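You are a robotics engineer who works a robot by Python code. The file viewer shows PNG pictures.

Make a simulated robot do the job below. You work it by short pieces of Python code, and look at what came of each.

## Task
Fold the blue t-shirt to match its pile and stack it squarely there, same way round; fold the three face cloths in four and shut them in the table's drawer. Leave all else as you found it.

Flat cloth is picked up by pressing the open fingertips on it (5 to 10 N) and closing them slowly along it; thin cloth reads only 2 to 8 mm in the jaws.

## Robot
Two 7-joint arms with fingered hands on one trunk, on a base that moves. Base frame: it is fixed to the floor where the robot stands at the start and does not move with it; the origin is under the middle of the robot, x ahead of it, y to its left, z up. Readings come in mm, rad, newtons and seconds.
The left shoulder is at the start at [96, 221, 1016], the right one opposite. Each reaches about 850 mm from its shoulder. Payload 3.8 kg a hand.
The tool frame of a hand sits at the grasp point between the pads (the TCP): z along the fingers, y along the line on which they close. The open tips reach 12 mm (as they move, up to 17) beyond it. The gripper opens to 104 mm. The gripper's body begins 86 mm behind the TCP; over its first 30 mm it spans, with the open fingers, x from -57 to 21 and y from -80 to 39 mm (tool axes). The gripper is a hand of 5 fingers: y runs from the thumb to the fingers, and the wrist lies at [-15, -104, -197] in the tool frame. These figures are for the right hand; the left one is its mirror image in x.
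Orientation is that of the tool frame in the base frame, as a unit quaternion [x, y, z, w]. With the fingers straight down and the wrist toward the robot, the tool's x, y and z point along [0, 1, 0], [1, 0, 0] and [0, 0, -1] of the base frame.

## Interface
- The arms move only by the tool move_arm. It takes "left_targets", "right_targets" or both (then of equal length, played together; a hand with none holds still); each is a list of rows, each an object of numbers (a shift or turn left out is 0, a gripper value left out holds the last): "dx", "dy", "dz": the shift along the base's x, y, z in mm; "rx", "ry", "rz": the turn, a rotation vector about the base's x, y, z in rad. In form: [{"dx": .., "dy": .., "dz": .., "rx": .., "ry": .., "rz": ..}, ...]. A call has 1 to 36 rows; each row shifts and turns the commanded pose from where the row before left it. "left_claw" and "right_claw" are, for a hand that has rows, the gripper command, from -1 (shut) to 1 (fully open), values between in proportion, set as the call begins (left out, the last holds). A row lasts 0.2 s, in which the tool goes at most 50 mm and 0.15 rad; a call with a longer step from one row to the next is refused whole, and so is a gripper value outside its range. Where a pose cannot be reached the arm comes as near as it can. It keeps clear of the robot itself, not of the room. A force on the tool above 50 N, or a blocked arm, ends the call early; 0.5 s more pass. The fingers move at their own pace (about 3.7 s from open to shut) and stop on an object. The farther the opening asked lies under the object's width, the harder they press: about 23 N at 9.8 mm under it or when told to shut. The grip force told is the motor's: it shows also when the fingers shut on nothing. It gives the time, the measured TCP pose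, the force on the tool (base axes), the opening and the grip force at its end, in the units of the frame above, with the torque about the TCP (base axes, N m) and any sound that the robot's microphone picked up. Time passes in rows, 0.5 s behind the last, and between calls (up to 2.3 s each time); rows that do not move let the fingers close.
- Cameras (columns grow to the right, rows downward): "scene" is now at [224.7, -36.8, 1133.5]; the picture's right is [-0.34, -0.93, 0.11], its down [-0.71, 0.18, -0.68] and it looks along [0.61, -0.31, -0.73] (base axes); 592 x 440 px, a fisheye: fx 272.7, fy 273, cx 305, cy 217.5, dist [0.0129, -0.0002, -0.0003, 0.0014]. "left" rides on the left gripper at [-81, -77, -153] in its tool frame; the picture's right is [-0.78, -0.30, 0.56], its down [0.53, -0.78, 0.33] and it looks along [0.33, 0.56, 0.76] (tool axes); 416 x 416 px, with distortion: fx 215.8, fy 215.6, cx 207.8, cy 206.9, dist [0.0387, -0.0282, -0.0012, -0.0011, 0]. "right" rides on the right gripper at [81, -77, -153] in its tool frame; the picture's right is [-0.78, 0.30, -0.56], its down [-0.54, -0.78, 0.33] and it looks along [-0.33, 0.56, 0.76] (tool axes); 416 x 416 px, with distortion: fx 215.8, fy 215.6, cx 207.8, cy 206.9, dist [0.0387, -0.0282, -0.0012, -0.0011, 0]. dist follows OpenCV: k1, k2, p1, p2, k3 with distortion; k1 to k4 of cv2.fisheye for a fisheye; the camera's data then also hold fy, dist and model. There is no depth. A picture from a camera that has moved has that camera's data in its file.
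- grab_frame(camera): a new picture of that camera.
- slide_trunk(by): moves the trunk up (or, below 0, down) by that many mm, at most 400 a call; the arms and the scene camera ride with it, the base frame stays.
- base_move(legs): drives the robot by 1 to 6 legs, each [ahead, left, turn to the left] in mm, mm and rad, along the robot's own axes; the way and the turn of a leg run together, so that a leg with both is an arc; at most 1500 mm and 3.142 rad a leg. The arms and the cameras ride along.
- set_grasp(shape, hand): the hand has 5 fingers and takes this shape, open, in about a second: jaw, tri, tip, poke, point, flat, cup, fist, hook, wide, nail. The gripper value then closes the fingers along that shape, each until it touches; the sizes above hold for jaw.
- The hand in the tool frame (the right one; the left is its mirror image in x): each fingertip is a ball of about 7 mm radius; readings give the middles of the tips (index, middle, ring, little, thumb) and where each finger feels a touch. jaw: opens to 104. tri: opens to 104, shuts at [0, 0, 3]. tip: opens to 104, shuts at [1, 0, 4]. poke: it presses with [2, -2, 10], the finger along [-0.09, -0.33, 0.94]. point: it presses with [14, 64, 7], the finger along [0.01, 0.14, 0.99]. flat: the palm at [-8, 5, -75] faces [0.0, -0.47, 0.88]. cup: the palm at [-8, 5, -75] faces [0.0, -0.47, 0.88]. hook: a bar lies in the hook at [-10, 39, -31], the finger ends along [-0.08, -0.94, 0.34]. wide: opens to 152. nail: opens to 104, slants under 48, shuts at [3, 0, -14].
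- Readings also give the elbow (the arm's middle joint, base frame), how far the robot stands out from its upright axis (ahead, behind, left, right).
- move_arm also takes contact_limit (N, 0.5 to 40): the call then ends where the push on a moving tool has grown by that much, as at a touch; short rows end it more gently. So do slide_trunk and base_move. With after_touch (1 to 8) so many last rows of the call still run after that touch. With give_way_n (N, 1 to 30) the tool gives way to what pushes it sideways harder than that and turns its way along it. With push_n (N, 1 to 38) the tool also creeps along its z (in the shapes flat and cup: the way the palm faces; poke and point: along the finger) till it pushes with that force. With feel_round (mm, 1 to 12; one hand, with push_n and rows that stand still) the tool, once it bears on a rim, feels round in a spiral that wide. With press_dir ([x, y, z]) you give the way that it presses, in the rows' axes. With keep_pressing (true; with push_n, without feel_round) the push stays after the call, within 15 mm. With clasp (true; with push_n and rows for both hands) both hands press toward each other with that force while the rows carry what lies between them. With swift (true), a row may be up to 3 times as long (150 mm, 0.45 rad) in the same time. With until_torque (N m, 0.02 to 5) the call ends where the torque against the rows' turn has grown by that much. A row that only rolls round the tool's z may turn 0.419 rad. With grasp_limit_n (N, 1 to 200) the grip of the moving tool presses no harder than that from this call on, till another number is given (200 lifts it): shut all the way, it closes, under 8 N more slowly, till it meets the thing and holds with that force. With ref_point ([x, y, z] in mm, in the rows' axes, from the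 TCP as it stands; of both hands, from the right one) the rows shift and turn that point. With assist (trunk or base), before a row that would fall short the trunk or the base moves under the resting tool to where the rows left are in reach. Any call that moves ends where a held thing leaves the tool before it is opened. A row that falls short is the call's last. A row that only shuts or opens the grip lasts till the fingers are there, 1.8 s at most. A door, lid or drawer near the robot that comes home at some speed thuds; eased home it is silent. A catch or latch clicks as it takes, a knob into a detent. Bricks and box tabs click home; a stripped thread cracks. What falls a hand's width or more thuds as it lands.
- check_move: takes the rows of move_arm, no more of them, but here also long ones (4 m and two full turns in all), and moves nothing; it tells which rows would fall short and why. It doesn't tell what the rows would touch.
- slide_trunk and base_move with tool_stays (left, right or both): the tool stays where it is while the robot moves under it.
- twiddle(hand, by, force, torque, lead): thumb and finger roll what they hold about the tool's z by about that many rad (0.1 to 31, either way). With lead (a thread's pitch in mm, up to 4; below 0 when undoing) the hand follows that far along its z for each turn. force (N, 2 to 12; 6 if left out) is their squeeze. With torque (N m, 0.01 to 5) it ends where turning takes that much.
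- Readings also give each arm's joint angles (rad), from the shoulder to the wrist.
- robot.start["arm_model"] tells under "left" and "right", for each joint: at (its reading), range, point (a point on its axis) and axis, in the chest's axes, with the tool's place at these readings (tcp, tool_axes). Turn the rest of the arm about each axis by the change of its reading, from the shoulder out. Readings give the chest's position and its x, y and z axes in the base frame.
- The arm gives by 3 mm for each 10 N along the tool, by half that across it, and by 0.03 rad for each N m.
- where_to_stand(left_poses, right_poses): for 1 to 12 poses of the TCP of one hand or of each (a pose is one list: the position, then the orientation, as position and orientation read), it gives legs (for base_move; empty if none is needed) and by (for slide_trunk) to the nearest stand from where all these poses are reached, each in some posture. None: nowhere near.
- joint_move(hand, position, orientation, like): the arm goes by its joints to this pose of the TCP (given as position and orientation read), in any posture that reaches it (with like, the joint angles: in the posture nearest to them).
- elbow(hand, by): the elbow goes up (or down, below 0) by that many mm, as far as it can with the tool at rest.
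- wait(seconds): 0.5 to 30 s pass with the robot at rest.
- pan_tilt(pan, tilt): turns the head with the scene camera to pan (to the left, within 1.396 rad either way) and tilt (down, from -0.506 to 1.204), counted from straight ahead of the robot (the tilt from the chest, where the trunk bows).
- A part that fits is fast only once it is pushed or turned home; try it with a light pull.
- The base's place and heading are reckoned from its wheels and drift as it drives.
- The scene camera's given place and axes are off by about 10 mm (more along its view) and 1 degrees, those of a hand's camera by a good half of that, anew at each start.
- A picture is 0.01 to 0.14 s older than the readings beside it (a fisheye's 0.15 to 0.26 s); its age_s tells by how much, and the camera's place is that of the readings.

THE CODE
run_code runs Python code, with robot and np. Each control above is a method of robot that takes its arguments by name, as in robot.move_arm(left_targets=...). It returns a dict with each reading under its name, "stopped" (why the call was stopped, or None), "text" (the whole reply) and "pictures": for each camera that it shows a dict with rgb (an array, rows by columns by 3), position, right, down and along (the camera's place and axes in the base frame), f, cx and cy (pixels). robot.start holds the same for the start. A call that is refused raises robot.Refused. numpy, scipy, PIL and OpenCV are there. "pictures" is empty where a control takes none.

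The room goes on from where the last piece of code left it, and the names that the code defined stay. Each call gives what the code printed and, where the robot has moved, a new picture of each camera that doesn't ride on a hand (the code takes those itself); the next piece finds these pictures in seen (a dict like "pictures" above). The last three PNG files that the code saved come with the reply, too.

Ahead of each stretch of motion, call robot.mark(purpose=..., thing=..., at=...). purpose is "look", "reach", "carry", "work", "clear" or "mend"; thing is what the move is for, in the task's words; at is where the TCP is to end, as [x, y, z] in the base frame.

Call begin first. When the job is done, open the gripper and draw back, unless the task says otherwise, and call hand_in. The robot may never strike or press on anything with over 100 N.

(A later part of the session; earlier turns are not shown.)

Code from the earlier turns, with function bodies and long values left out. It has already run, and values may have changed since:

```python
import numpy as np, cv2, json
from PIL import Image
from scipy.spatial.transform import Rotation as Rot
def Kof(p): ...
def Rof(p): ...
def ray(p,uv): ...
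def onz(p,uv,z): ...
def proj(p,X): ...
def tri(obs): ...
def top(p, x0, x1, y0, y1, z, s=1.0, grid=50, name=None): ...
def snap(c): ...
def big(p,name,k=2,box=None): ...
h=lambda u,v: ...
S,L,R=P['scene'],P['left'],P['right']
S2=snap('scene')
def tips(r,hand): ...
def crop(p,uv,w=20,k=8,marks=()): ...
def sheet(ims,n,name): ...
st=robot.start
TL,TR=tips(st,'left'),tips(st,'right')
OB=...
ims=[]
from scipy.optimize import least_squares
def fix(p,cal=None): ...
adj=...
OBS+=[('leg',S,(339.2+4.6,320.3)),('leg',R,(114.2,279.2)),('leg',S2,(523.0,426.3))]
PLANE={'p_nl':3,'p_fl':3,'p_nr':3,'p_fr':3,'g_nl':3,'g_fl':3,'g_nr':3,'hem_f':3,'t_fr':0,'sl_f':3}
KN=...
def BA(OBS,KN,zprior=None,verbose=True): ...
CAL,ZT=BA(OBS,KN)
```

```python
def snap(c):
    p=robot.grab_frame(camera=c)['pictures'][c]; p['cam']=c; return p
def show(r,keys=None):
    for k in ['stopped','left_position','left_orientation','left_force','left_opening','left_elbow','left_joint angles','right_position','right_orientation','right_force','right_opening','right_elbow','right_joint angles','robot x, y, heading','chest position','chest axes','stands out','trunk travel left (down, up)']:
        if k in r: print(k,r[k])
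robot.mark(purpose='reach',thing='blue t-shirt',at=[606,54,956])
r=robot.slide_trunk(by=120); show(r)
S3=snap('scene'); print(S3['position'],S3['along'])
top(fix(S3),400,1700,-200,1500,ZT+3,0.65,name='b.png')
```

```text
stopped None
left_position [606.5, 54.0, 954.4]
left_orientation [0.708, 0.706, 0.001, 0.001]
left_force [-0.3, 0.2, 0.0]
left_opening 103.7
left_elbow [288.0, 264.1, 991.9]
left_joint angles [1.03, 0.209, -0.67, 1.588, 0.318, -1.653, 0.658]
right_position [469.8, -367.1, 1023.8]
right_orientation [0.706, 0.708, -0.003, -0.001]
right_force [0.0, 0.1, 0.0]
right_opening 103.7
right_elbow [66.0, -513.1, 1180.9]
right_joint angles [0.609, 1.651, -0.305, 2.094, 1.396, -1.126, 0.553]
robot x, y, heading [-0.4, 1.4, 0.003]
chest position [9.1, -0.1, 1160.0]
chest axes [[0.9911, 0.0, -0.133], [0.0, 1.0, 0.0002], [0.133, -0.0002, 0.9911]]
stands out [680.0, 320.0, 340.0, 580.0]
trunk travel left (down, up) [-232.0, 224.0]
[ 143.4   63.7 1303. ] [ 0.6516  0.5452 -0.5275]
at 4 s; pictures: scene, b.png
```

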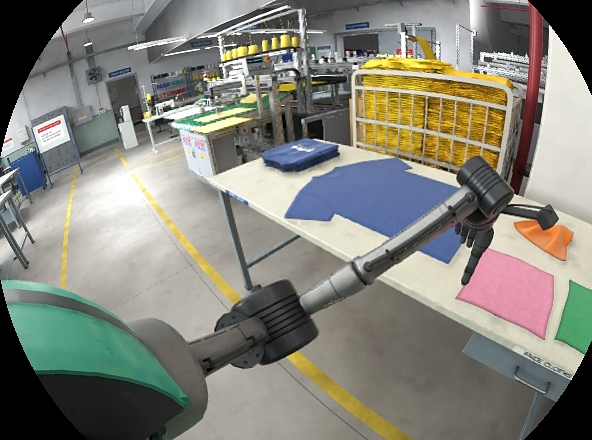

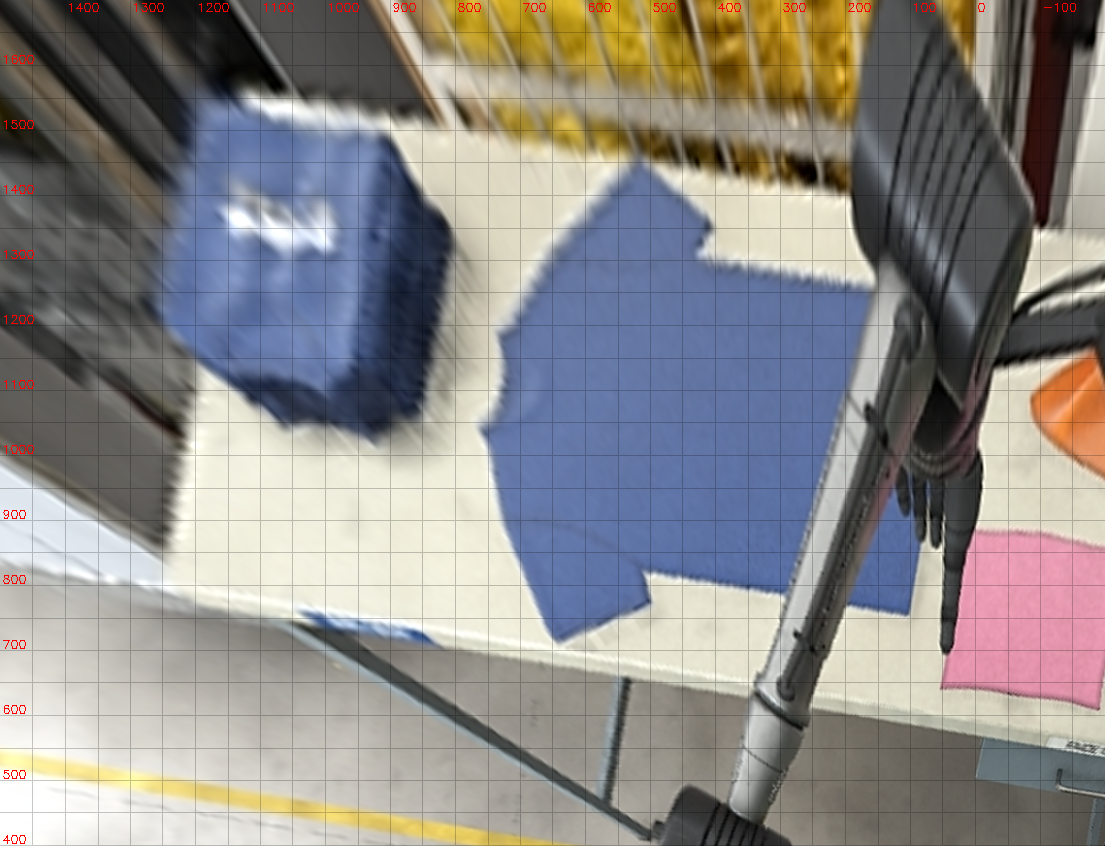

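```python
big(S3,'a.png',4,(190,120,490,300))
print(onz(fix(S),[h(895,374)],ZT), onz(fix(S3),[(204,180)],ZT))
```

```text
[[ 507.72343646 -501.40886734  802.58579295]] [[ 781.24149233 1252.89300169  802.58579295]]
at 4 s; pictures: a.png
```

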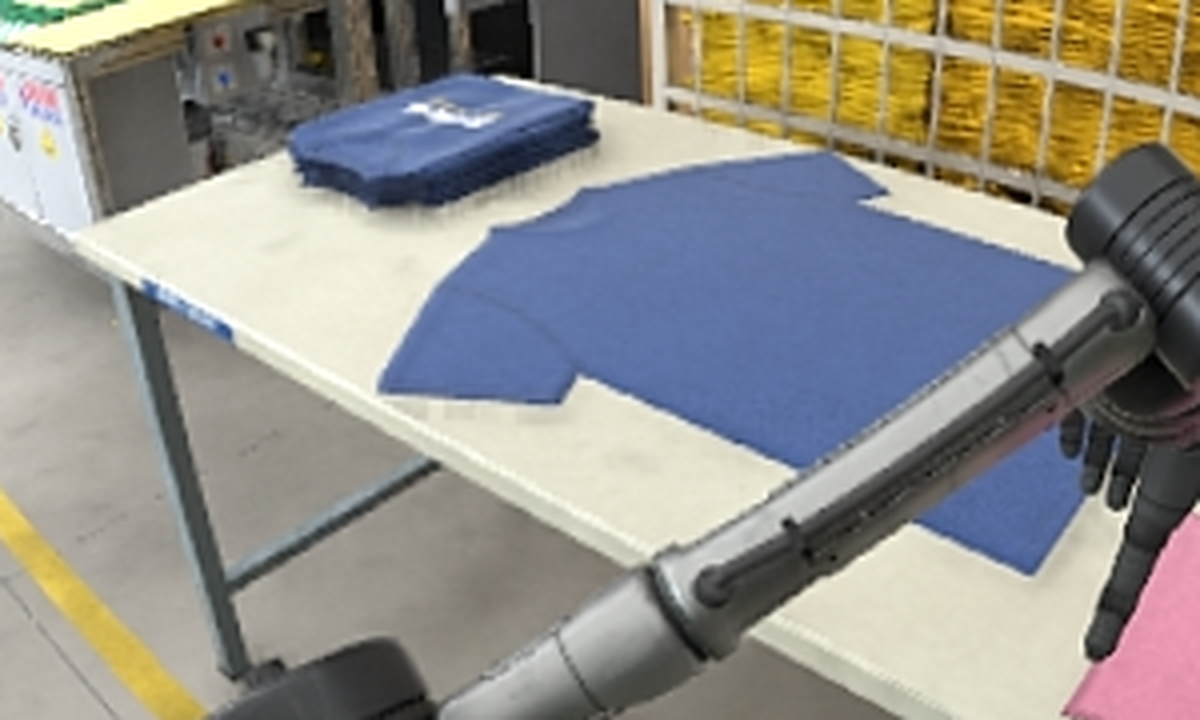

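```python
z4=lambda u,v:(190+(u+.5)/4-.5,120+(v+.5)/4-.5)
A=onz(fix(S),[h(895,374)],ZT)[0];B=onz(fix(S3),[z4(74,235)],ZT)[0]
print(A,B,np.linalg.norm(A-B))
TH=-np.arctan2(B[0]-A[0],B[1]-A[1]); print(TH)
O=A+(B-A)*(0-A[1])/(B[1]-A[1]); O[2]=0
TF={'th':TH,'O':O}
def RT(): return Rot.from_rotvec([0,0,TF['th']])
def W(X): return RT().apply(np.array(X,float))+TF['O']
def T(X): return RT().inv().apply(np.array(X,float)-TF['O'])
def topT(p,u0,u1,v0,v1,z=None,s=1.0,grid=50,name=None):
    q=fix(p); q['position']=T(q['position'])
    for k in('right','down','along'): q[k]=RT().inv().apply(q[k])
    return top(q,u0,u1,v0,v1,ZT+3 if z is None else z,s,grid,name)
def pt(p,uv,z=None): return T(onz(fix(p),uv,ZT+3 if z is None else z))
print(O,T(A),T(B))
names='hem_n pit_n sl_n_lo sl_n_hi sh_n col_n col_f sl_f_hi sl_f_lo pit_f'.split()
px=[(1033,576),(579,374),(560,404),(378,392),(440,287),(492,229),(583,189),(831,152),(889,193),(858,202)]
for n,a in zip(names,px): print(n,pt(S3,[z4(*a)]).round(0))
print('hem_f',T([1251,21,806]).round(0))
print('pile bottom',pt(S3,[z4(436,206),z4(600,137),z4(372,208)],ZT).round(0))
for hh in (55,65,75): print(hh,pt(S3,[z4(428,173),z4(594,101),z4(462,74),z4(291,130),z4(374,175),z4(296,151)],ZT+hh).round(0).tolist())
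```

```text
[ 507.72343646 -501.40886734  802.58579295] [ 804.34070608 1247.89771235  802.58579295] 1774.2759972327392
-0.1679651777158102
[592.74371302   0.           0.        ] [-1.39719638e-14 -5.08565925e+02  8.02585793e+02] [-2.98590221e-14  1.26571007e+03  8.02585793e+02]
hem_n [[143. 128. 806.]]
pit_n [[140. 541. 806.]]
sl_n_lo [[ 95. 522. 806.]]
sl_n_hi [[ 10. 655. 806.]]
sh_n [[177. 761. 806.]]
col_n [[310. 821. 806.]]
col_f [[460. 819. 806.]]
sl_f_hi [[761. 651. 806.]]
sl_f_lo [[683. 526. 806.]]
pit_f [[632. 541. 806.]]
hem_f [645. 131. 806.]
pile bottom [[323. 930. 803.]
 [624. 932. 803.]
 [274. 991. 803.]]
55 [[298.0, 908.0, 858.0], [612.0, 929.0, 858.0], [609.0, 1184.0, 858.0], [305.0, 1194.0, 858.0], [258.0, 957.0, 858.0], [258.0, 1114.0, 858.0]]
65 [[281.0, 887.0, 868.0], [588.0, 908.0, 868.0], [585.0, 1156.0, 868.0], [288.0, 1166.0, 868.0], [242.0, 935.0, 868.0], [242.0, 1089.0, 868.0]]
75 [[264.0, 866.0, 878.0], [563.0, 886.0, 878.0], [560.0, 1129.0, 878.0], [271.0, 1139.0, 878.0], [226.0, 913.0, 878.0], [225.0, 1063.0, 878.0]]
at 4 s; pictures: none, as the robot has not moved
```

```python
ST={'r':r}
def upd(r): ST['r']=r; return r
def base_T():
    x,y,th=ST['r']['robot x, y, heading']; p=T([x,y,0]); return p[0].round(1),p[1].round(1),round(th-TF['th'],4)
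def leg_to(u,v,yaw=0):
    x,y,th=ST['r']['robot x, y, heading']; g=W([u,v,0]); dth=TF['th']+yaw-th
    d=Rot.from_rotvec([0,0,-(th+dth/2)]).apply([g[0]-x,g[1]-y,0])/np.sinc(dth/2/np.pi)
    return [float(d[0]),float(d[1]),float(dth)]
lg=leg_to(-540,400); print(lg)
robot.mark(purpose='reach',thing='blue t-shirt',at=W([66,454,954]).round().tolist())
upd(robot.base_move(legs=[lg])); print(base_T())
r=upd(robot.pan_tilt(pan=0.2,tilt=0.72)); show(r)
S4=snap('scene'); big(S4,'a.png')
topT(S4,-200,900,-300,1350,s=0.7,name='b.png');
```

```text
[87.47217309548203, 492.71701882260305, -0.1709651777158102]
(np.float64(-532.9), np.float64(389.6), np.float64(-0.005))
stopped None
left_position [737.8, 421.7, 956.4]
left_orientation [0.767, 0.642, 0.001, 0.001]
left_force [-0.1, -0.2, 0.1]
left_opening 103.7
left_elbow [462.0, 682.8, 992.9]
left_joint angles [1.031, 0.211, -0.67, 1.59, 0.319, -1.656, 0.658]
right_position [529.6, 30.8, 1025.2]
right_orientation [0.765, 0.644, -0.002, -0.001]
right_force [-0.1, -0.2, -0.2]
right_opening 103.7
right_elbow [106.9, -42.8, 1182.9]
right_joint angles [0.611, 1.658, -0.307, 2.098, 1.4, -1.122, 0.555]
robot x, y, heading [132.7, 473.6, -0.173]
chest position [140.0, 471.9, 1159.9]
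chest axes [[0.9761, -0.1721, -0.1325], [0.1737, 0.9848, 0.0001], [0.1304, -0.0231, 0.9912]]
stands out [680.0, 340.0, 340.0, 580.0]
trunk travel left (down, up) [-232.0, 224.0]
at 8 s; pictures: scene, a.png, b.png
```

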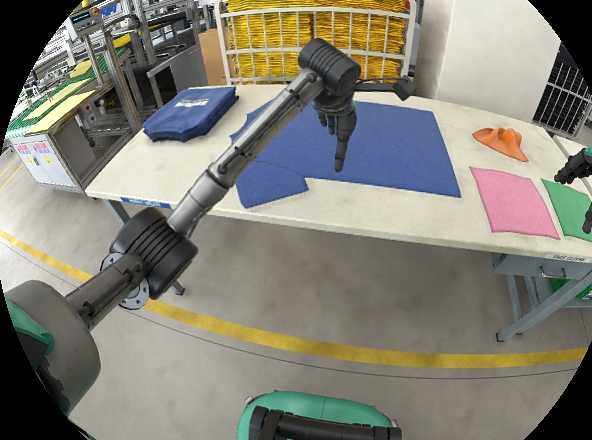

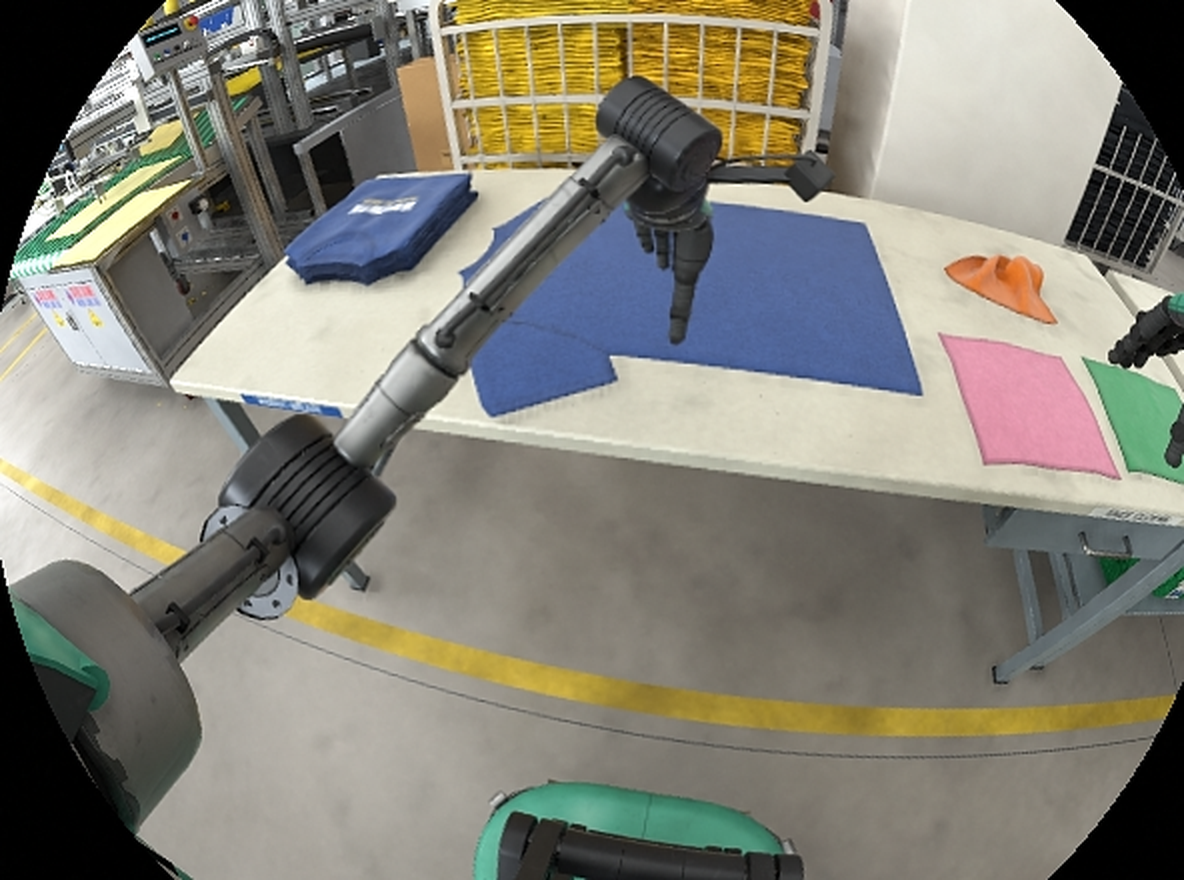

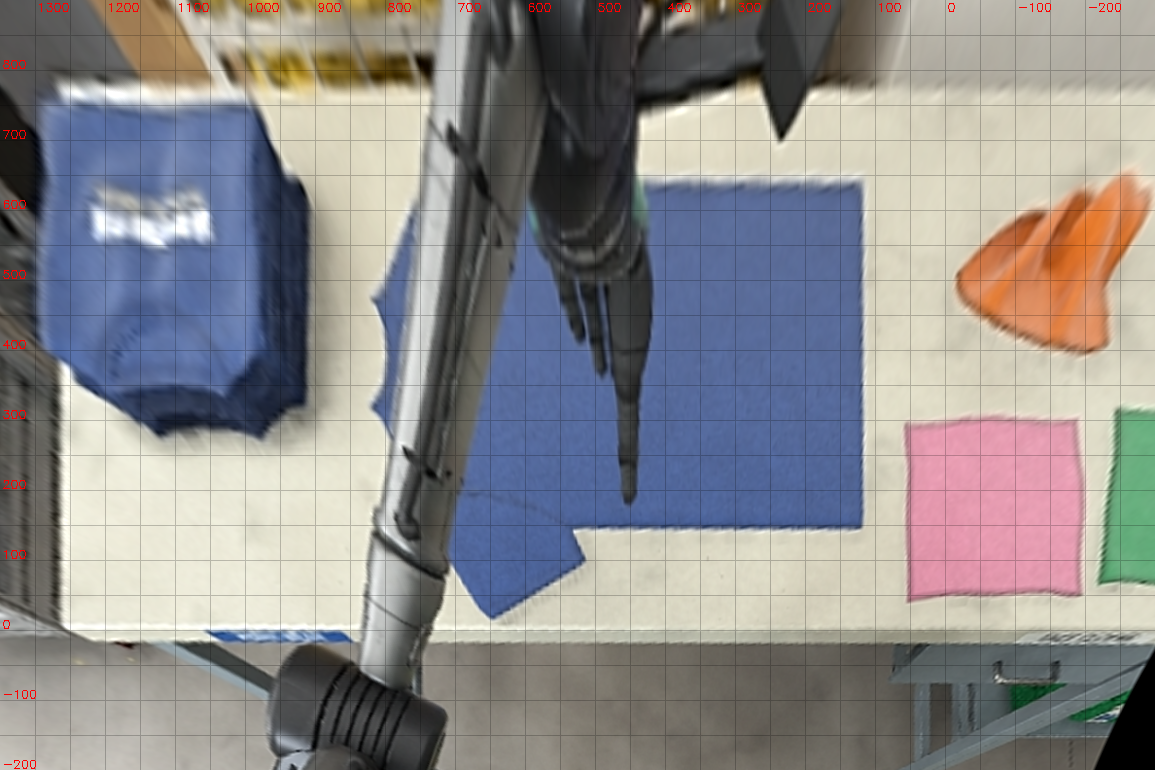

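```python
ims=[topT(p,200,720,850,1300,z=ZT+50,s=1.2) for p in (S3,S4)]
Image.fromarray(np.hstack(ims)).save('a.png')
big(S4,'b.png',8,(135,80,250,150))
bu,bv,_=base_T()
for z in (250,350,450,550): print(z,(pt(S4,[h(620,782),h(640,832),h(530,812),h(790,855),h(497,800)],z)-[bu,bv,0]).round(0).tolist())
print('pit,hem,sleeve',pt(S4,[h(611,356),h(618,381),h(492,417),h(922,395),h(864,223),h(459,273),h(492,229)]).round(0))
```

```text
250 [[241.0, 56.0, 250.0], [157.0, 5.0, 250.0], [153.0, 196.0, 250.0], [144.0, -257.0, 250.0], [158.0, 257.0, 250.0]]
350 [[232.0, 52.0, 350.0], [157.0, 7.0, 350.0], [153.0, 179.0, 350.0], [145.0, -229.0, 350.0], [158.0, 234.0, 350.0]]
450 [[224.0, 49.0, 450.0], [157.0, 9.0, 450.0], [154.0, 161.0, 450.0], [147.0, -201.0, 450.0], [158.0, 211.0, 450.0]]
550 [[216.0, 46.0, 550.0], [158.0, 10.0, 550.0], [154.0, 144.0, 550.0], [148.0, -174.0, 550.0], [158.0, 187.0, 550.0]]
pit,hem,sleeve [[142. 530. 806.]
 [ 98. 512. 806.]
 [ 15. 646. 806.]
 [146. 120. 806.]
 [639. 120. 806.]
 [315. 818. 806.]
 [469. 819. 806.]]
at 8 s; pictures: a.png, b.png
```

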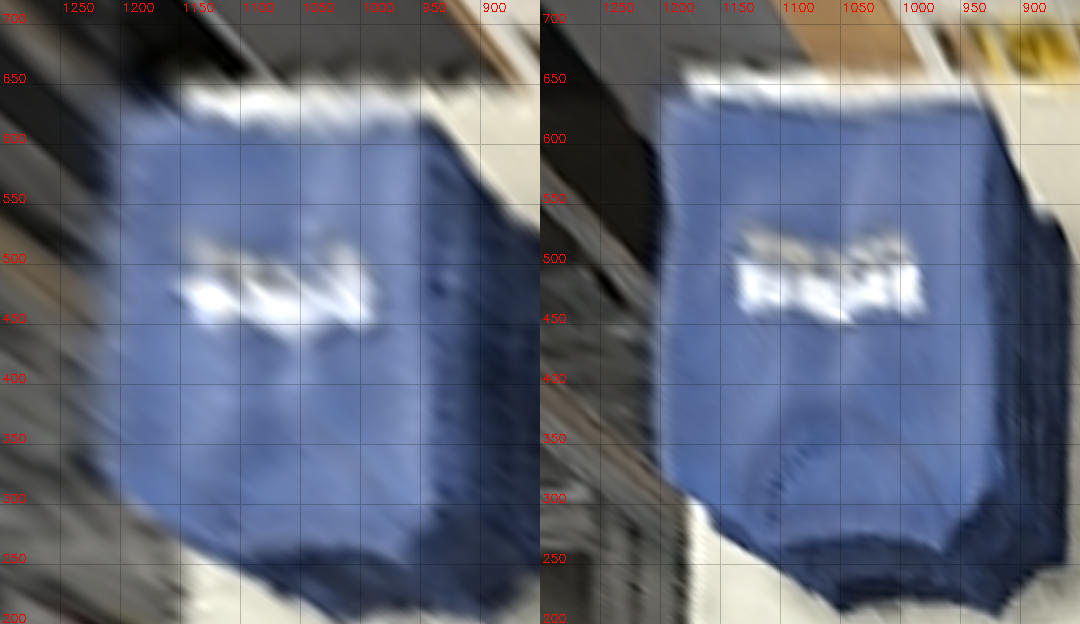

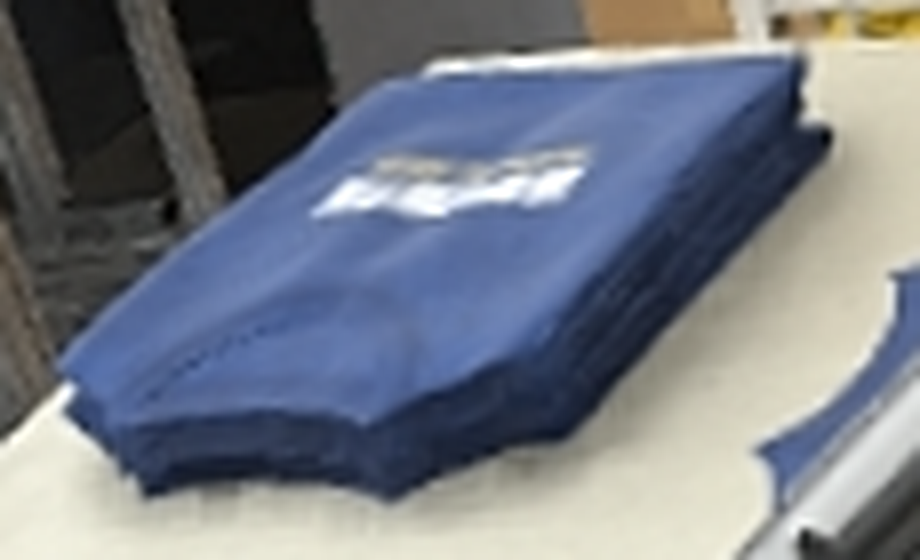

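```python
from scipy.interpolate import PchipInterpolator
from scipy.spatial.transform import Slerp
R0=Rot.from_quat([np.sqrt(.5),np.sqrt(.5),0,0])
def ori(yaw=0,pitch=0,roll=0):  # degrees, table frame; pitch>0: fingers point ahead
    return Rot.from_euler('z',TF['th']+np.radians(yaw))*Rot.from_euler('y',-np.radians(pitch))*Rot.from_euler('x',np.radians(roll))*R0
def cur(hand):
    r=ST['r']; return np.array(r[hand+'_position']),Rot.from_quat(r[hand+'_orientation'])
def curT(hand):
    p,R_=cur(hand); e=(RT().inv()*R_*R0.inv()).as_euler('ZYX',degrees=True)
    return np.r_[T(p),e[0],-e[1],e[2]]
def plan(L=None,Rr=None,step=35,rstep=0.11,ease=True,start=None,nmin=1):
    # waypoints (u,v,z,yaw,pitch,roll), same count for both hands
    H={k:w for k,w in(('left',L),('right',Rr)) if w is not None}
    Wp={k:np.array([(start or {}).get(k,curT(k))]+[list(x)+[0]*(6-len(x)) for x in w],float) for k,w in H.items()}
    def cost(A):
        Rs=[ori(*a[3:]) for a in A]
        return np.maximum(np.linalg.norm(np.diff(A[:,:3],axis=0),axis=1)/step,np.array([(Rs[i+1]*Rs[i].inv()).magnitude() for i in range(len(A)-1)])/rstep)
    s=np.r_[0,np.cumsum(np.maximum(np.max([cost(A) for A in Wp.values()],axis=0),1e-3))]
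    F={k:PchipInterpolator(s,A) for k,A in Wp.items()}
    sd=np.linspace(0,s[-1],400); c=np.r_[0,np.cumsum(np.max([cost(F[k](sd)) for k in F],axis=0)+1e-9)]
    n=max(nmin,int(np.ceil(c[-1]))+(2 if ease and c[-1]>1.5 else 0))
    w=np.ones(n)
    if ease and n>=4: w[0]=w[-1]=.35; w[1]=w[-2]=.75 if n>=6 else 1
    t=np.interp(np.r_[0,np.cumsum(w)]/w.sum()*c[-1],c,sd)
    out={}
    for k in F:
        A=F[k](t); rows=[]
        for i in range(n):
            d=W(A[i+1,:3])-W(A[i,:3]); rv=(ori(*A[i+1,3:])*ori(*A[i,3:]).inv()).as_rotvec()
            rows.append(dict(zip(('dx','dy','dz','rx','ry','rz'),map(float,np.r_[d,rv]))))
        out[k+'_targets']=rows
    return out
def chk(pl):
    t=robot.check_move(**pl)['text']; print('\n'.join(l for l in t.split('\n') if 'fingertips' not in l)); return t
def rep(hands=('left','right')):
    r=ST['r']
    if r['stopped']: print('STOPPED',r['stopped'])
    for k in hands:
        print(k,curT(k).round(1).tolist(),'F',RT().inv().apply(r[k+'_force']).round(1).tolist(),'open',r[k+'_opening'],'grip',r[k+'_finger_force'],'elb',T(r[k+'_elbow']).round(0).tolist(),'q',np.round(r[k+'_joint angles'],2).tolist())
def go(pl,quiet=False,**kw):
    n=len(next(iter(pl.values())))
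    for i in range(0,n,36):
        r=upd(robot.move_arm(**{k:v[i:i+36] for k,v in pl.items()},**kw))
        if r['stopped']: break
    if not quiet: rep([k[:-8] for k in pl])
    ex=[l for l in r['text'].split('\n') if any(w in l.lower() for w in('short','sound','touch','thud','click','slip','left the'))]
    if ex and not quiet: print(ex)
    return r
def mk(purpose,thing,at): robot.mark(purpose=purpose,thing=thing,at=W(at[:3]).round().tolist())
def cams(names=('left','right'),name='h.png',k=1.4):
    ps=[snap(c) for c in names]
    Image.fromarray(np.hstack([cv2.resize(p['rgb'],None,fx=k*416/p['rgb'].shape[0],fy=k*416/p['rgb'].shape[0],interpolation=cv2.INTER_CUBIC) for p in ps])).save(name); return ps
print(curT('left').round(1),curT('right').round(1))
pl=plan([(45,590,915),(30,644,850)],[(110,110,935),(159,142,850)])
chk(pl)
mk('reach','blue t-shirt',(30,644,850))
r=go(pl,left_claw=0.35,right_claw=0.35)
print(r['text'])
Lp,Rp=cams()
a=topT(Lp,-80,220,500,800,s=1.8);b=topT(Rp,30,330,0,300,s=1.8)
Image.fromarray(np.hstack([a,b])).save('a.png')
```

```text
[ 7.250e+01  4.400e+02  9.564e+02 -5.000e-01  2.000e-01  0.000e+00] [-6.7400e+01  1.9800e+01  1.0252e+03 -2.0000e-01 -2.0000e-01 -1.0000e-01]
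every row is in reach
left [29.5, 644.3, 849.5, 0.1, -0.2, -0.0] F [-0.3, -0.2, -0.1] open 70.7 grip 0.1 elb [-364.0, 785.0, 952.0] q [0.55, 0.68, -0.36, 1.83, 0.52, -1.35, 0.46]
right [159.0, 141.5, 850.2, -0.0, 0.2, -0.1] F [0.1, -0.2, -0.3] open 70.8 grip 0.0 elb [-262.0, 41.0, 1016.0] q [1.07, 0.51, -0.73, 1.15, 0.64, -1.12, 0.37]
t: 11.3
left_position: [729.5, 630.3, 849.5]
left_orientation: [0.764, 0.646, -0.001, -0.001]
left_force: [-0.3, -0.2, -0.1]
left_moment: [0.02, -0.05, 0.02]
left_opening: 70.7
left_finger_force: 0.1
left_shape: jaw
left_fingertips: [[-6.3, 42.9, 3.8], [10.8, 41.3, 4.1], [27.7, 42.7, 0.2], [41.8, 39.9, -12.3], [0.3, -42.9, 2.9]]
left_joint angles: [0.548, 0.682, -0.363, 1.829, 0.525, -1.347, 0.461]
left_elbow: [365.0, 834.9, 951.7]
right_position: [773.2, 112.9, 850.2]
right_orientation: [0.764, 0.645, 0.0, 0.002]
right_force: [0.1, -0.2, -0.3]
right_moment: [0.02, -0.01, 0.02]
right_opening: 70.8
right_finger_force: 0.0
right_shape: jaw
right_fingertips: [[6.5, 42.2, 4.3], [-10.8, 42.3, 4.2], [-26.9, 42.9, 0.2], [-41.1, 41.8, -11.7], [0.7, -43.1, 3.3]]
right_joint angles: [1.068, 0.511, -0.733, 1.148, 0.642, -1.117, 0.372]
right_elbow: [341.0, 84.1, 1016.1]
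left joints allow a turn about the tool's z of: [2.443, -1.222]
right joints allow a turn about the tool's z of: [1.222, -0.873]
trunk travel left (down, up): [-232.0, 224.0]
robot x, y, heading: [132.7, 473.6, -0.173]
stands out: [770.0, 340.0, 470.0, 420.0]
chest position: [140.1, 472.0, 1159.9]
chest axes: [[0.9761, -0.1721, -0.1325], [0.1736, 0.9848, -0.0001], [0.1305, -0.023, 0.9912]]
head pan, tilt: [0.201, 0.721]
at 11 s; pictures: scene, h.png, a.png
```

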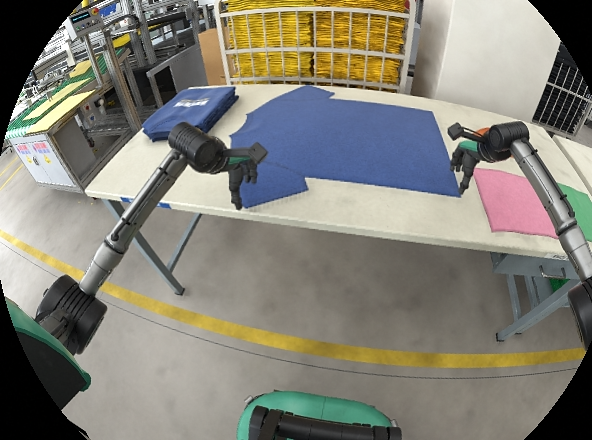

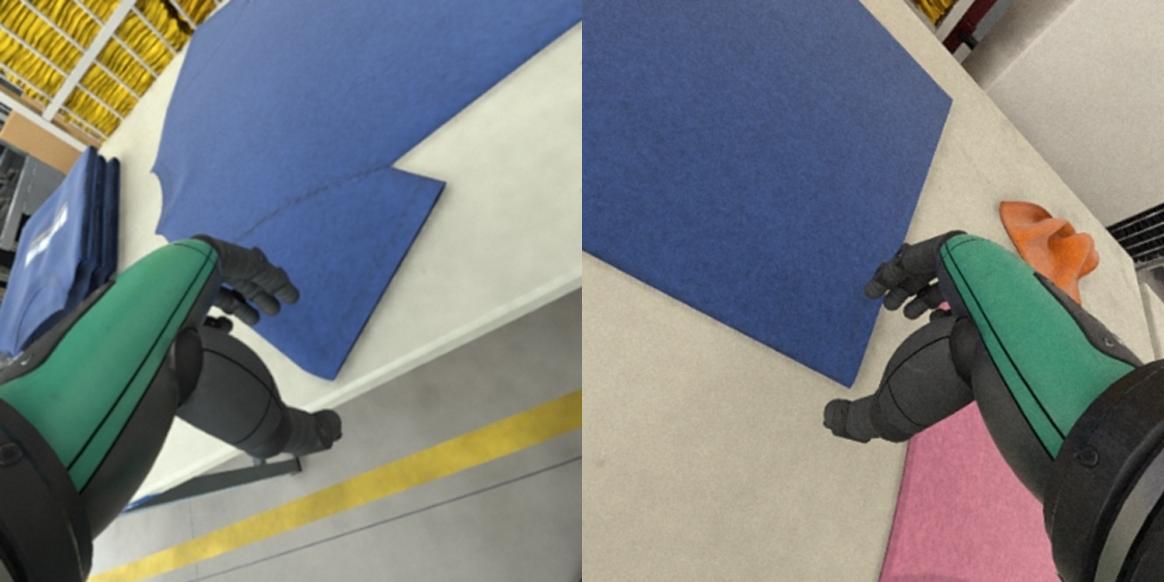

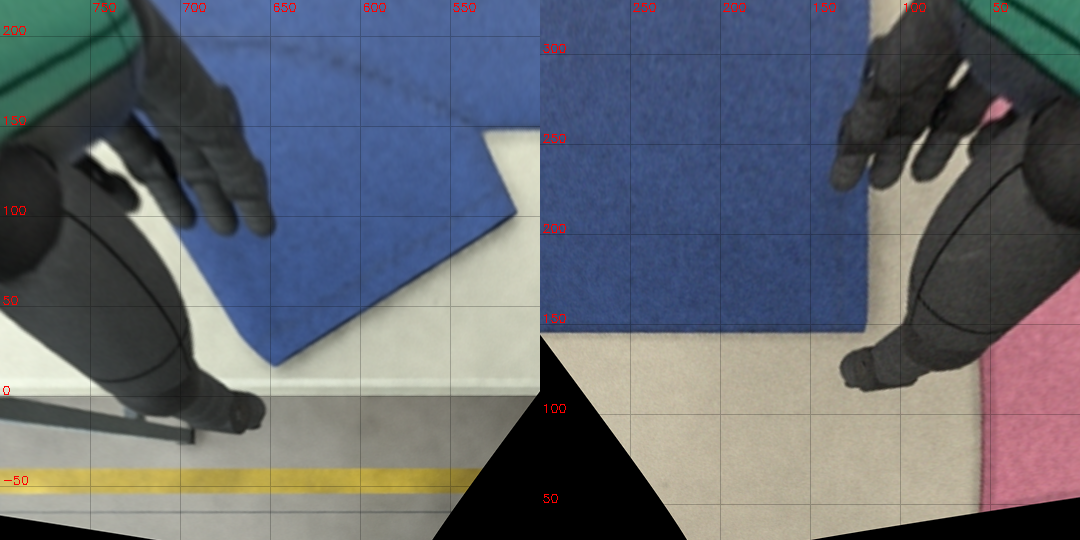

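```python
Z=lambda n,hands=('left','right'):{k+'_targets':[dict(dx=0)]*n for k in hands}
pl=plan([(34,645,822)],[(159,141,822)],step=12)
for k in pl: pl[k]+= [dict(dx=0)]*0
mk('reach','blue t-shirt',(34,645,815))
go(pl)
r=go(Z(6),push_n=7); print(r['text'])
cams();
```

```text
left [34.2, 644.2, 822.3, -0.0, -0.2, -0.0] F [0.2, 0.0, 0.3] open 70.7 grip 0.2 elb [-368.0, 781.0, 946.0] q [0.52, 0.66, -0.38, 1.78, 0.5, -1.28, 0.45]
right [159.1, 141.4, 822.6, -0.0, -0.0, 0.2] F [-0.2, -0.2, -0.2] open 70.8 grip 0.0 elb [-265.0, 46.0, 1007.0] q [1.04, 0.49, -0.74, 1.1, 0.64, -1.06, 0.36]
left [34.3, 644.9, 816.3, 0.1, 1.0, 0.1] F [0.5, 0.3, 6.5] open 70.6 grip 0.0 elb [-371.0, 780.0, 944.0] q [0.51, 0.66, -0.38, 1.77, 0.48, -1.24, 0.46]
right [158.6, 141.0, 810.2, -0.0, 0.6, 0.2] F [-0.5, 0.1, 5.6] open 70.5 grip 0.0 elb [-267.0, 48.0, 1003.0] q [1.02, 0.49, -0.74, 1.08, 0.62, -1.02, 0.36]
t: 14.3
left_position: [734.4, 630.1, 816.3]
left_orientation: [0.764, 0.646, 0.006, 0.006]
left_force: [0.5, 0.2, 6.5]
left_mean force: [0.01, 0.03, 3.61]
left_moment: [-0.02, -0.26, -0.01]
left_opening: 70.6
left_finger_force: 0.0
left_shape: jaw
left_fingertips: [[-6.3, 42.9, 3.8], [10.8, 41.3, 4.1], [27.7, 42.7, 0.2], [41.8, 39.9, -12.3], [0.3, -42.9, 2.9]]
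left_joint angles: [0.506, 0.661, -0.382, 1.772, 0.478, -1.244, 0.456]
left_elbow: [357.1, 831.0, 944.0]
right_position: [772.7, 112.5, 810.2]
right_orientation: [0.764, 0.645, 0.005, 0.003]
right_force: [-0.5, 0.2, 5.6]
right_mean force: [0.06, -0.25, 1.65]
right_moment: [-0.1, -0.26, 0.0]
right_opening: 70.5
right_finger_force: 0.0
right_shape: jaw
right_fingertips: [[6.5, 42.2, 4.3], [-11.4, 42.1, 3.7], [-26.9, 42.9, 0.2], [-41.1, 41.8, -11.7], [0.7, -43.1, 3.3]]
right_joint angles: [1.019, 0.487, -0.738, 1.08, 0.621, -1.016, 0.36]
right_elbow: [337.9, 92.1, 1003.0]
left joints allow a turn about the tool's z of: [2.269, -2.618]
right joints allow a turn about the tool's z of: [1.222, -0.873]
trunk travel left (down, up): [-232.0, 224.0]
robot x, y, heading: [132.7, 473.6, -0.173]
stands out: [770.0, 340.0, 470.0, 420.0]
chest position: [138.5, 472.2, 1160.0]
chest axes: [[0.9763, -0.1722, -0.1308], [0.1737, 0.9848, 0.0], [0.1288, -0.0228, 0.9914]]
head pan, tilt: [0.201, 0.721]
at 14 s; pictures: scene, h.png
```

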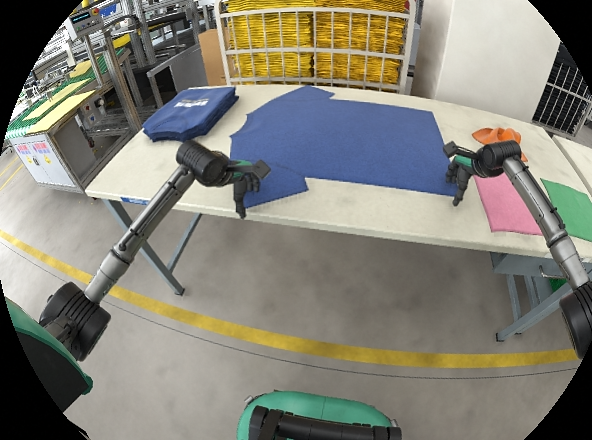

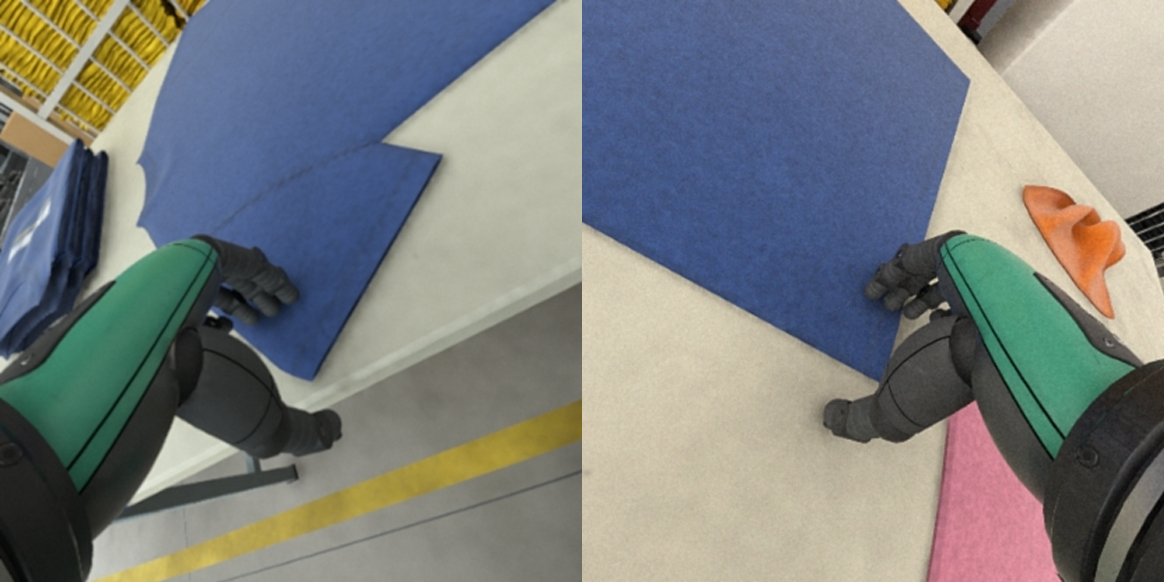

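```python
mk('work','blue t-shirt',(34,645,815))
r=go(Z(6),push_n=7,left_claw=-1,right_claw=-1); print(r['text'])
cams();
```

```text
left [34.4, 645.6, 817.5, -0.0, 0.7, -0.0] F [0.2, 1.1, 7.7] open 0.0 grip 22.9 elb [-371.0, 780.0, 945.0] q [0.51, 0.66, -0.38, 1.77, 0.48, -1.25, 0.45]
right [158.9, 140.7, 811.0, -0.0, 0.5, 0.2] F [0.6, -1.0, 7.0] open 0.6 grip 23.1 elb [-266.0, 48.0, 1004.0] q [1.02, 0.48, -0.74, 1.08, 0.62, -1.02, 0.36]
t: 19.4
left_position: [734.6, 630.8, 817.5]
left_orientation: [0.764, 0.645, 0.004, 0.005]
left_force: [0.4, 1.0, 7.7]
left_mean force: [0.3, 0.29, 6.85]
left_moment: [-0.04, -0.03, 0.02]
left_opening: 0.0
left_finger_force: 22.9
left_shape: jaw
left_fingertips: [[-5.0, 6.8, 4.7], [10.7, 5.3, 3.9], [27.0, -1.8, 0.7], [43.4, 41.3, -12.8], [0.9, -5.5, 2.9]]
left_joint angles: [0.51, 0.661, -0.382, 1.77, 0.485, -1.251, 0.454]
left_elbow: [357.8, 830.9, 945.0]
right_position: [772.9, 112.2, 811.0]
right_orientation: [0.764, 0.645, 0.004, 0.002]
right_force: [0.4, -1.1, 7.0]
right_mean force: [0.41, -0.92, 6.99]
right_moment: [-0.03, -0.04, -0.02]
right_opening: 0.6
right_finger_force: 23.1
right_shape: jaw
right_fingertips: [[9.0, 3.8, 4.1], [-10.0, 4.8, 4.0], [-27.5, 0.3, 0.7], [-43.8, 40.9, -11.3], [1.2, -12.0, 2.8]]
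right_joint angles: [1.023, 0.485, -0.737, 1.077, 0.625, -1.021, 0.358]
right_elbow: [338.2, 92.1, 1003.9]
left joints allow a turn about the tool's z of: [2.269, -2.618]
right joints allow a turn about the tool's z of: [1.222, -0.873]
trunk travel left (down, up): [-232.0, 224.0]
robot x, y, heading: [132.7, 473.6, -0.173]
stands out: [740.0, 340.0, 470.0, 420.0]
chest position: [138.5, 472.4, 1159.9]
chest axes: [[0.9764, -0.1721, -0.1308], [0.1736, 0.9848, -0.0001], [0.1288, -0.0226, 0.9914]]
head pan, tilt: [0.201, 0.721]
at 21 s; pictures: scene, h.png
```

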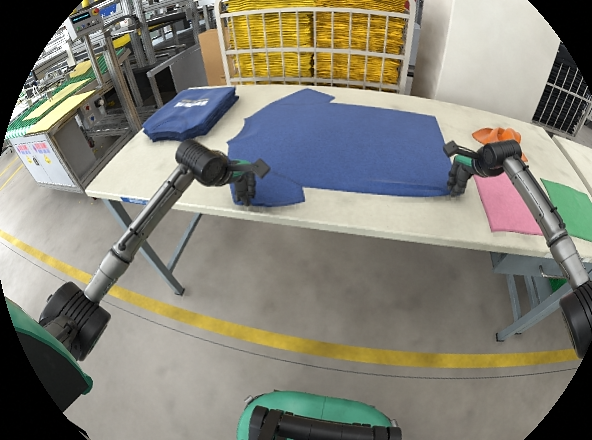

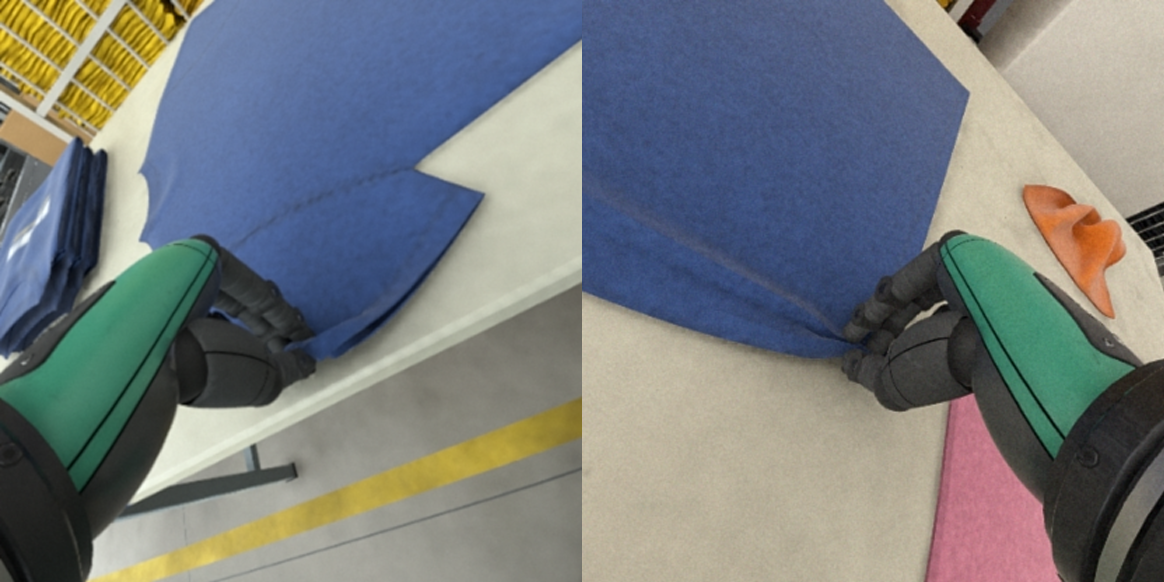

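```python
Lp,Rp=snap('left'),snap('right'); Sp=snap('scene')
Image.fromarray(np.hstack([crop(Lp,(215,245),w=55,k=5),crop(Rp,(195,245),w=55,k=5)])).save('a.png')
topT(Sp,-100,800,0,950,s=1.0,name='b.png');
```

```text
at 22 s; pictures: a.png, b.png
```

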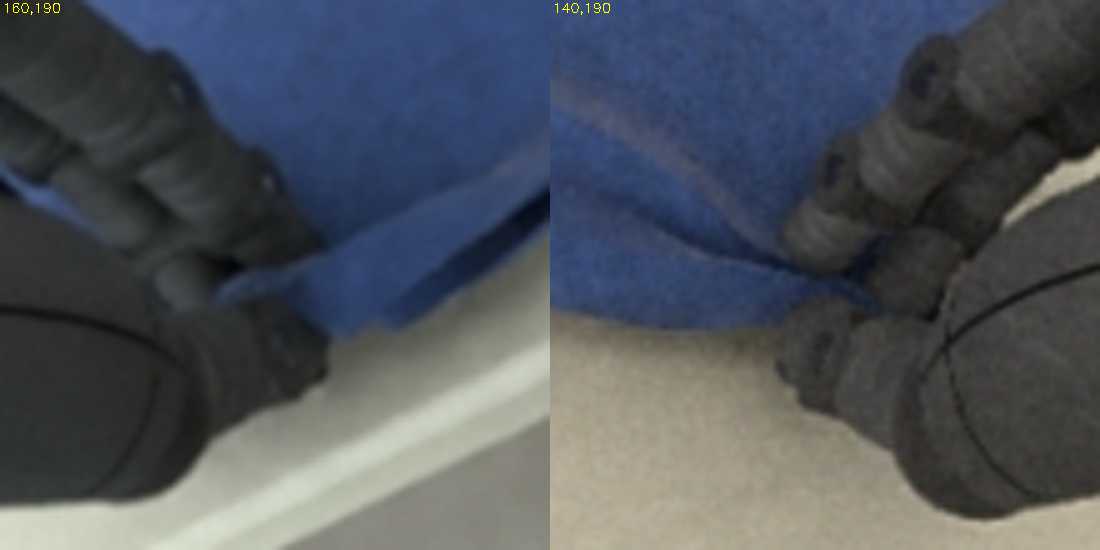

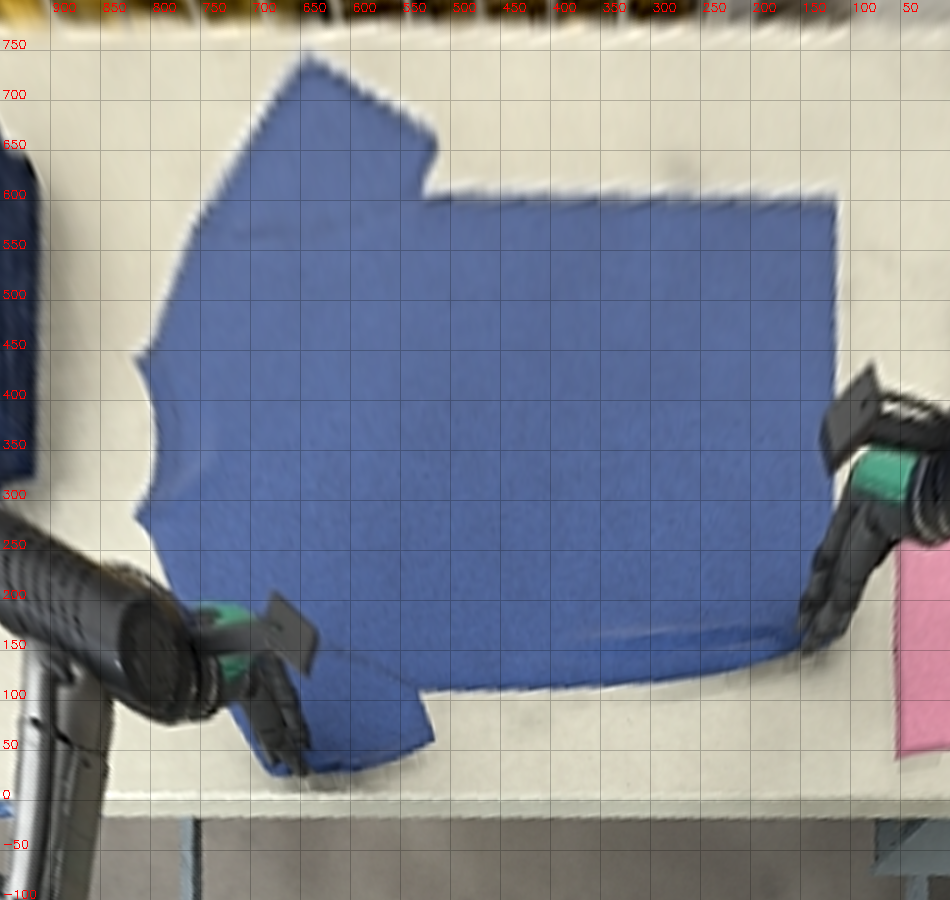

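```python
pl=plan([(25,646,828),(-60,648,840),(-160,650,850)],[(150,141,823),(68,142,832),(-30,143,838)],step=22)
chk(pl)
mk('work','blue t-shirt',(-160,650,850))
r=go(pl)
Lp,Rp=cams(); Sp=snap('scene')
topT(Sp,-200,700,0,950,s=1.0,name='b.png');
```

```text
every row is in reach
left [-159.5, 649.1, 845.1, -0.2, -0.4, -0.1] F [0.5, -0.5, -0.1] open 0.0 grip 23.2 elb [-532.0, 846.0, 986.0] q [-0.32, 0.92, 0.12, 2.5, 0.52, -1.29, 0.67]
right [-29.8, 143.6, 833.4, 0.1, -0.6, -0.2] F [0.0, 0.0, -0.4] open 0.2 grip 23.5 elb [-396.0, -66.0, 1003.0] q [0.55, 0.98, -0.61, 2.04, 0.61, -1.23, 0.76]
at 25 s; pictures: scene, h.png, b.png
```

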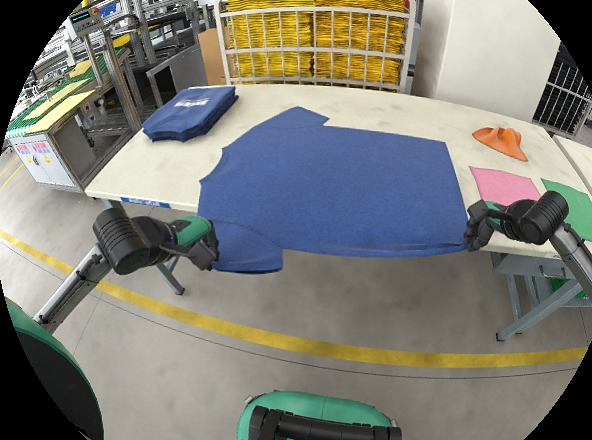

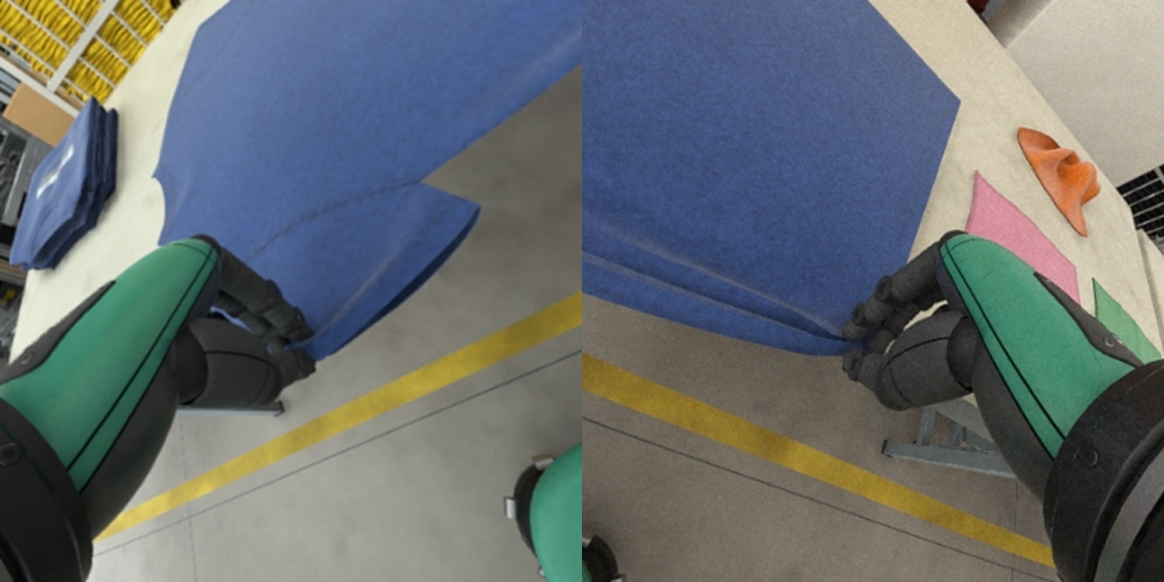

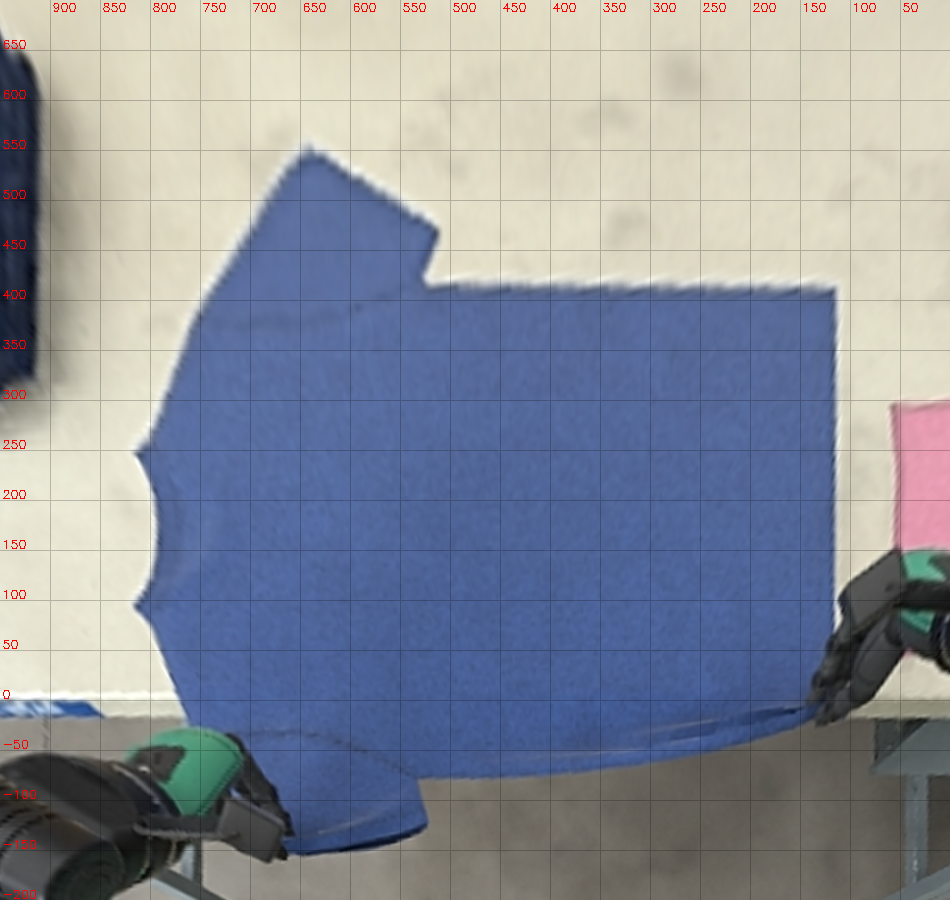

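```python
def arc(uf,r,hh,zc,v,angs,pitch=None):
    return [(uf-r*np.cos(np.radians(a)),v,zc-7+hh*np.sin(np.radians(a))+ (a/180)*18,0,0 if pitch is None else pitch[i]) for i,a in enumerate(angs)]
angs=[35,60,90,120]
pl=plan(arc(31,183,150,816,648,angs),arc(24,52,46,810,143,angs),step=24)
chk(pl)
mk('work','blue t-shirt',(122,648,950))
r=go(pl)
Lp,Rp=cams(); Sp=snap('scene')
topT(Sp,-200,700,0,950,s=1.0,name='b.png');
```

```text
every row is in reach
left [122.1, 647.2, 950.7, -0.0, 0.0, -0.2] F [-0.1, -0.2, -0.1] open 0.0 grip 23.1 elb [-270.0, 755.0, 1016.0] q [1.02, 0.57, -0.49, 1.45, 0.62, -1.44, 0.35]
right [49.8, 142.5, 855.0, -0.0, 0.2, 0.0] F [-0.2, -0.1, -0.2] open 0.2 grip 22.9 elb [-339.0, -28.0, 994.0] q [0.77, 0.79, -0.65, 1.74, 0.64, -1.25, 0.6]
at 30 s; pictures: scene, h.png, b.png
```

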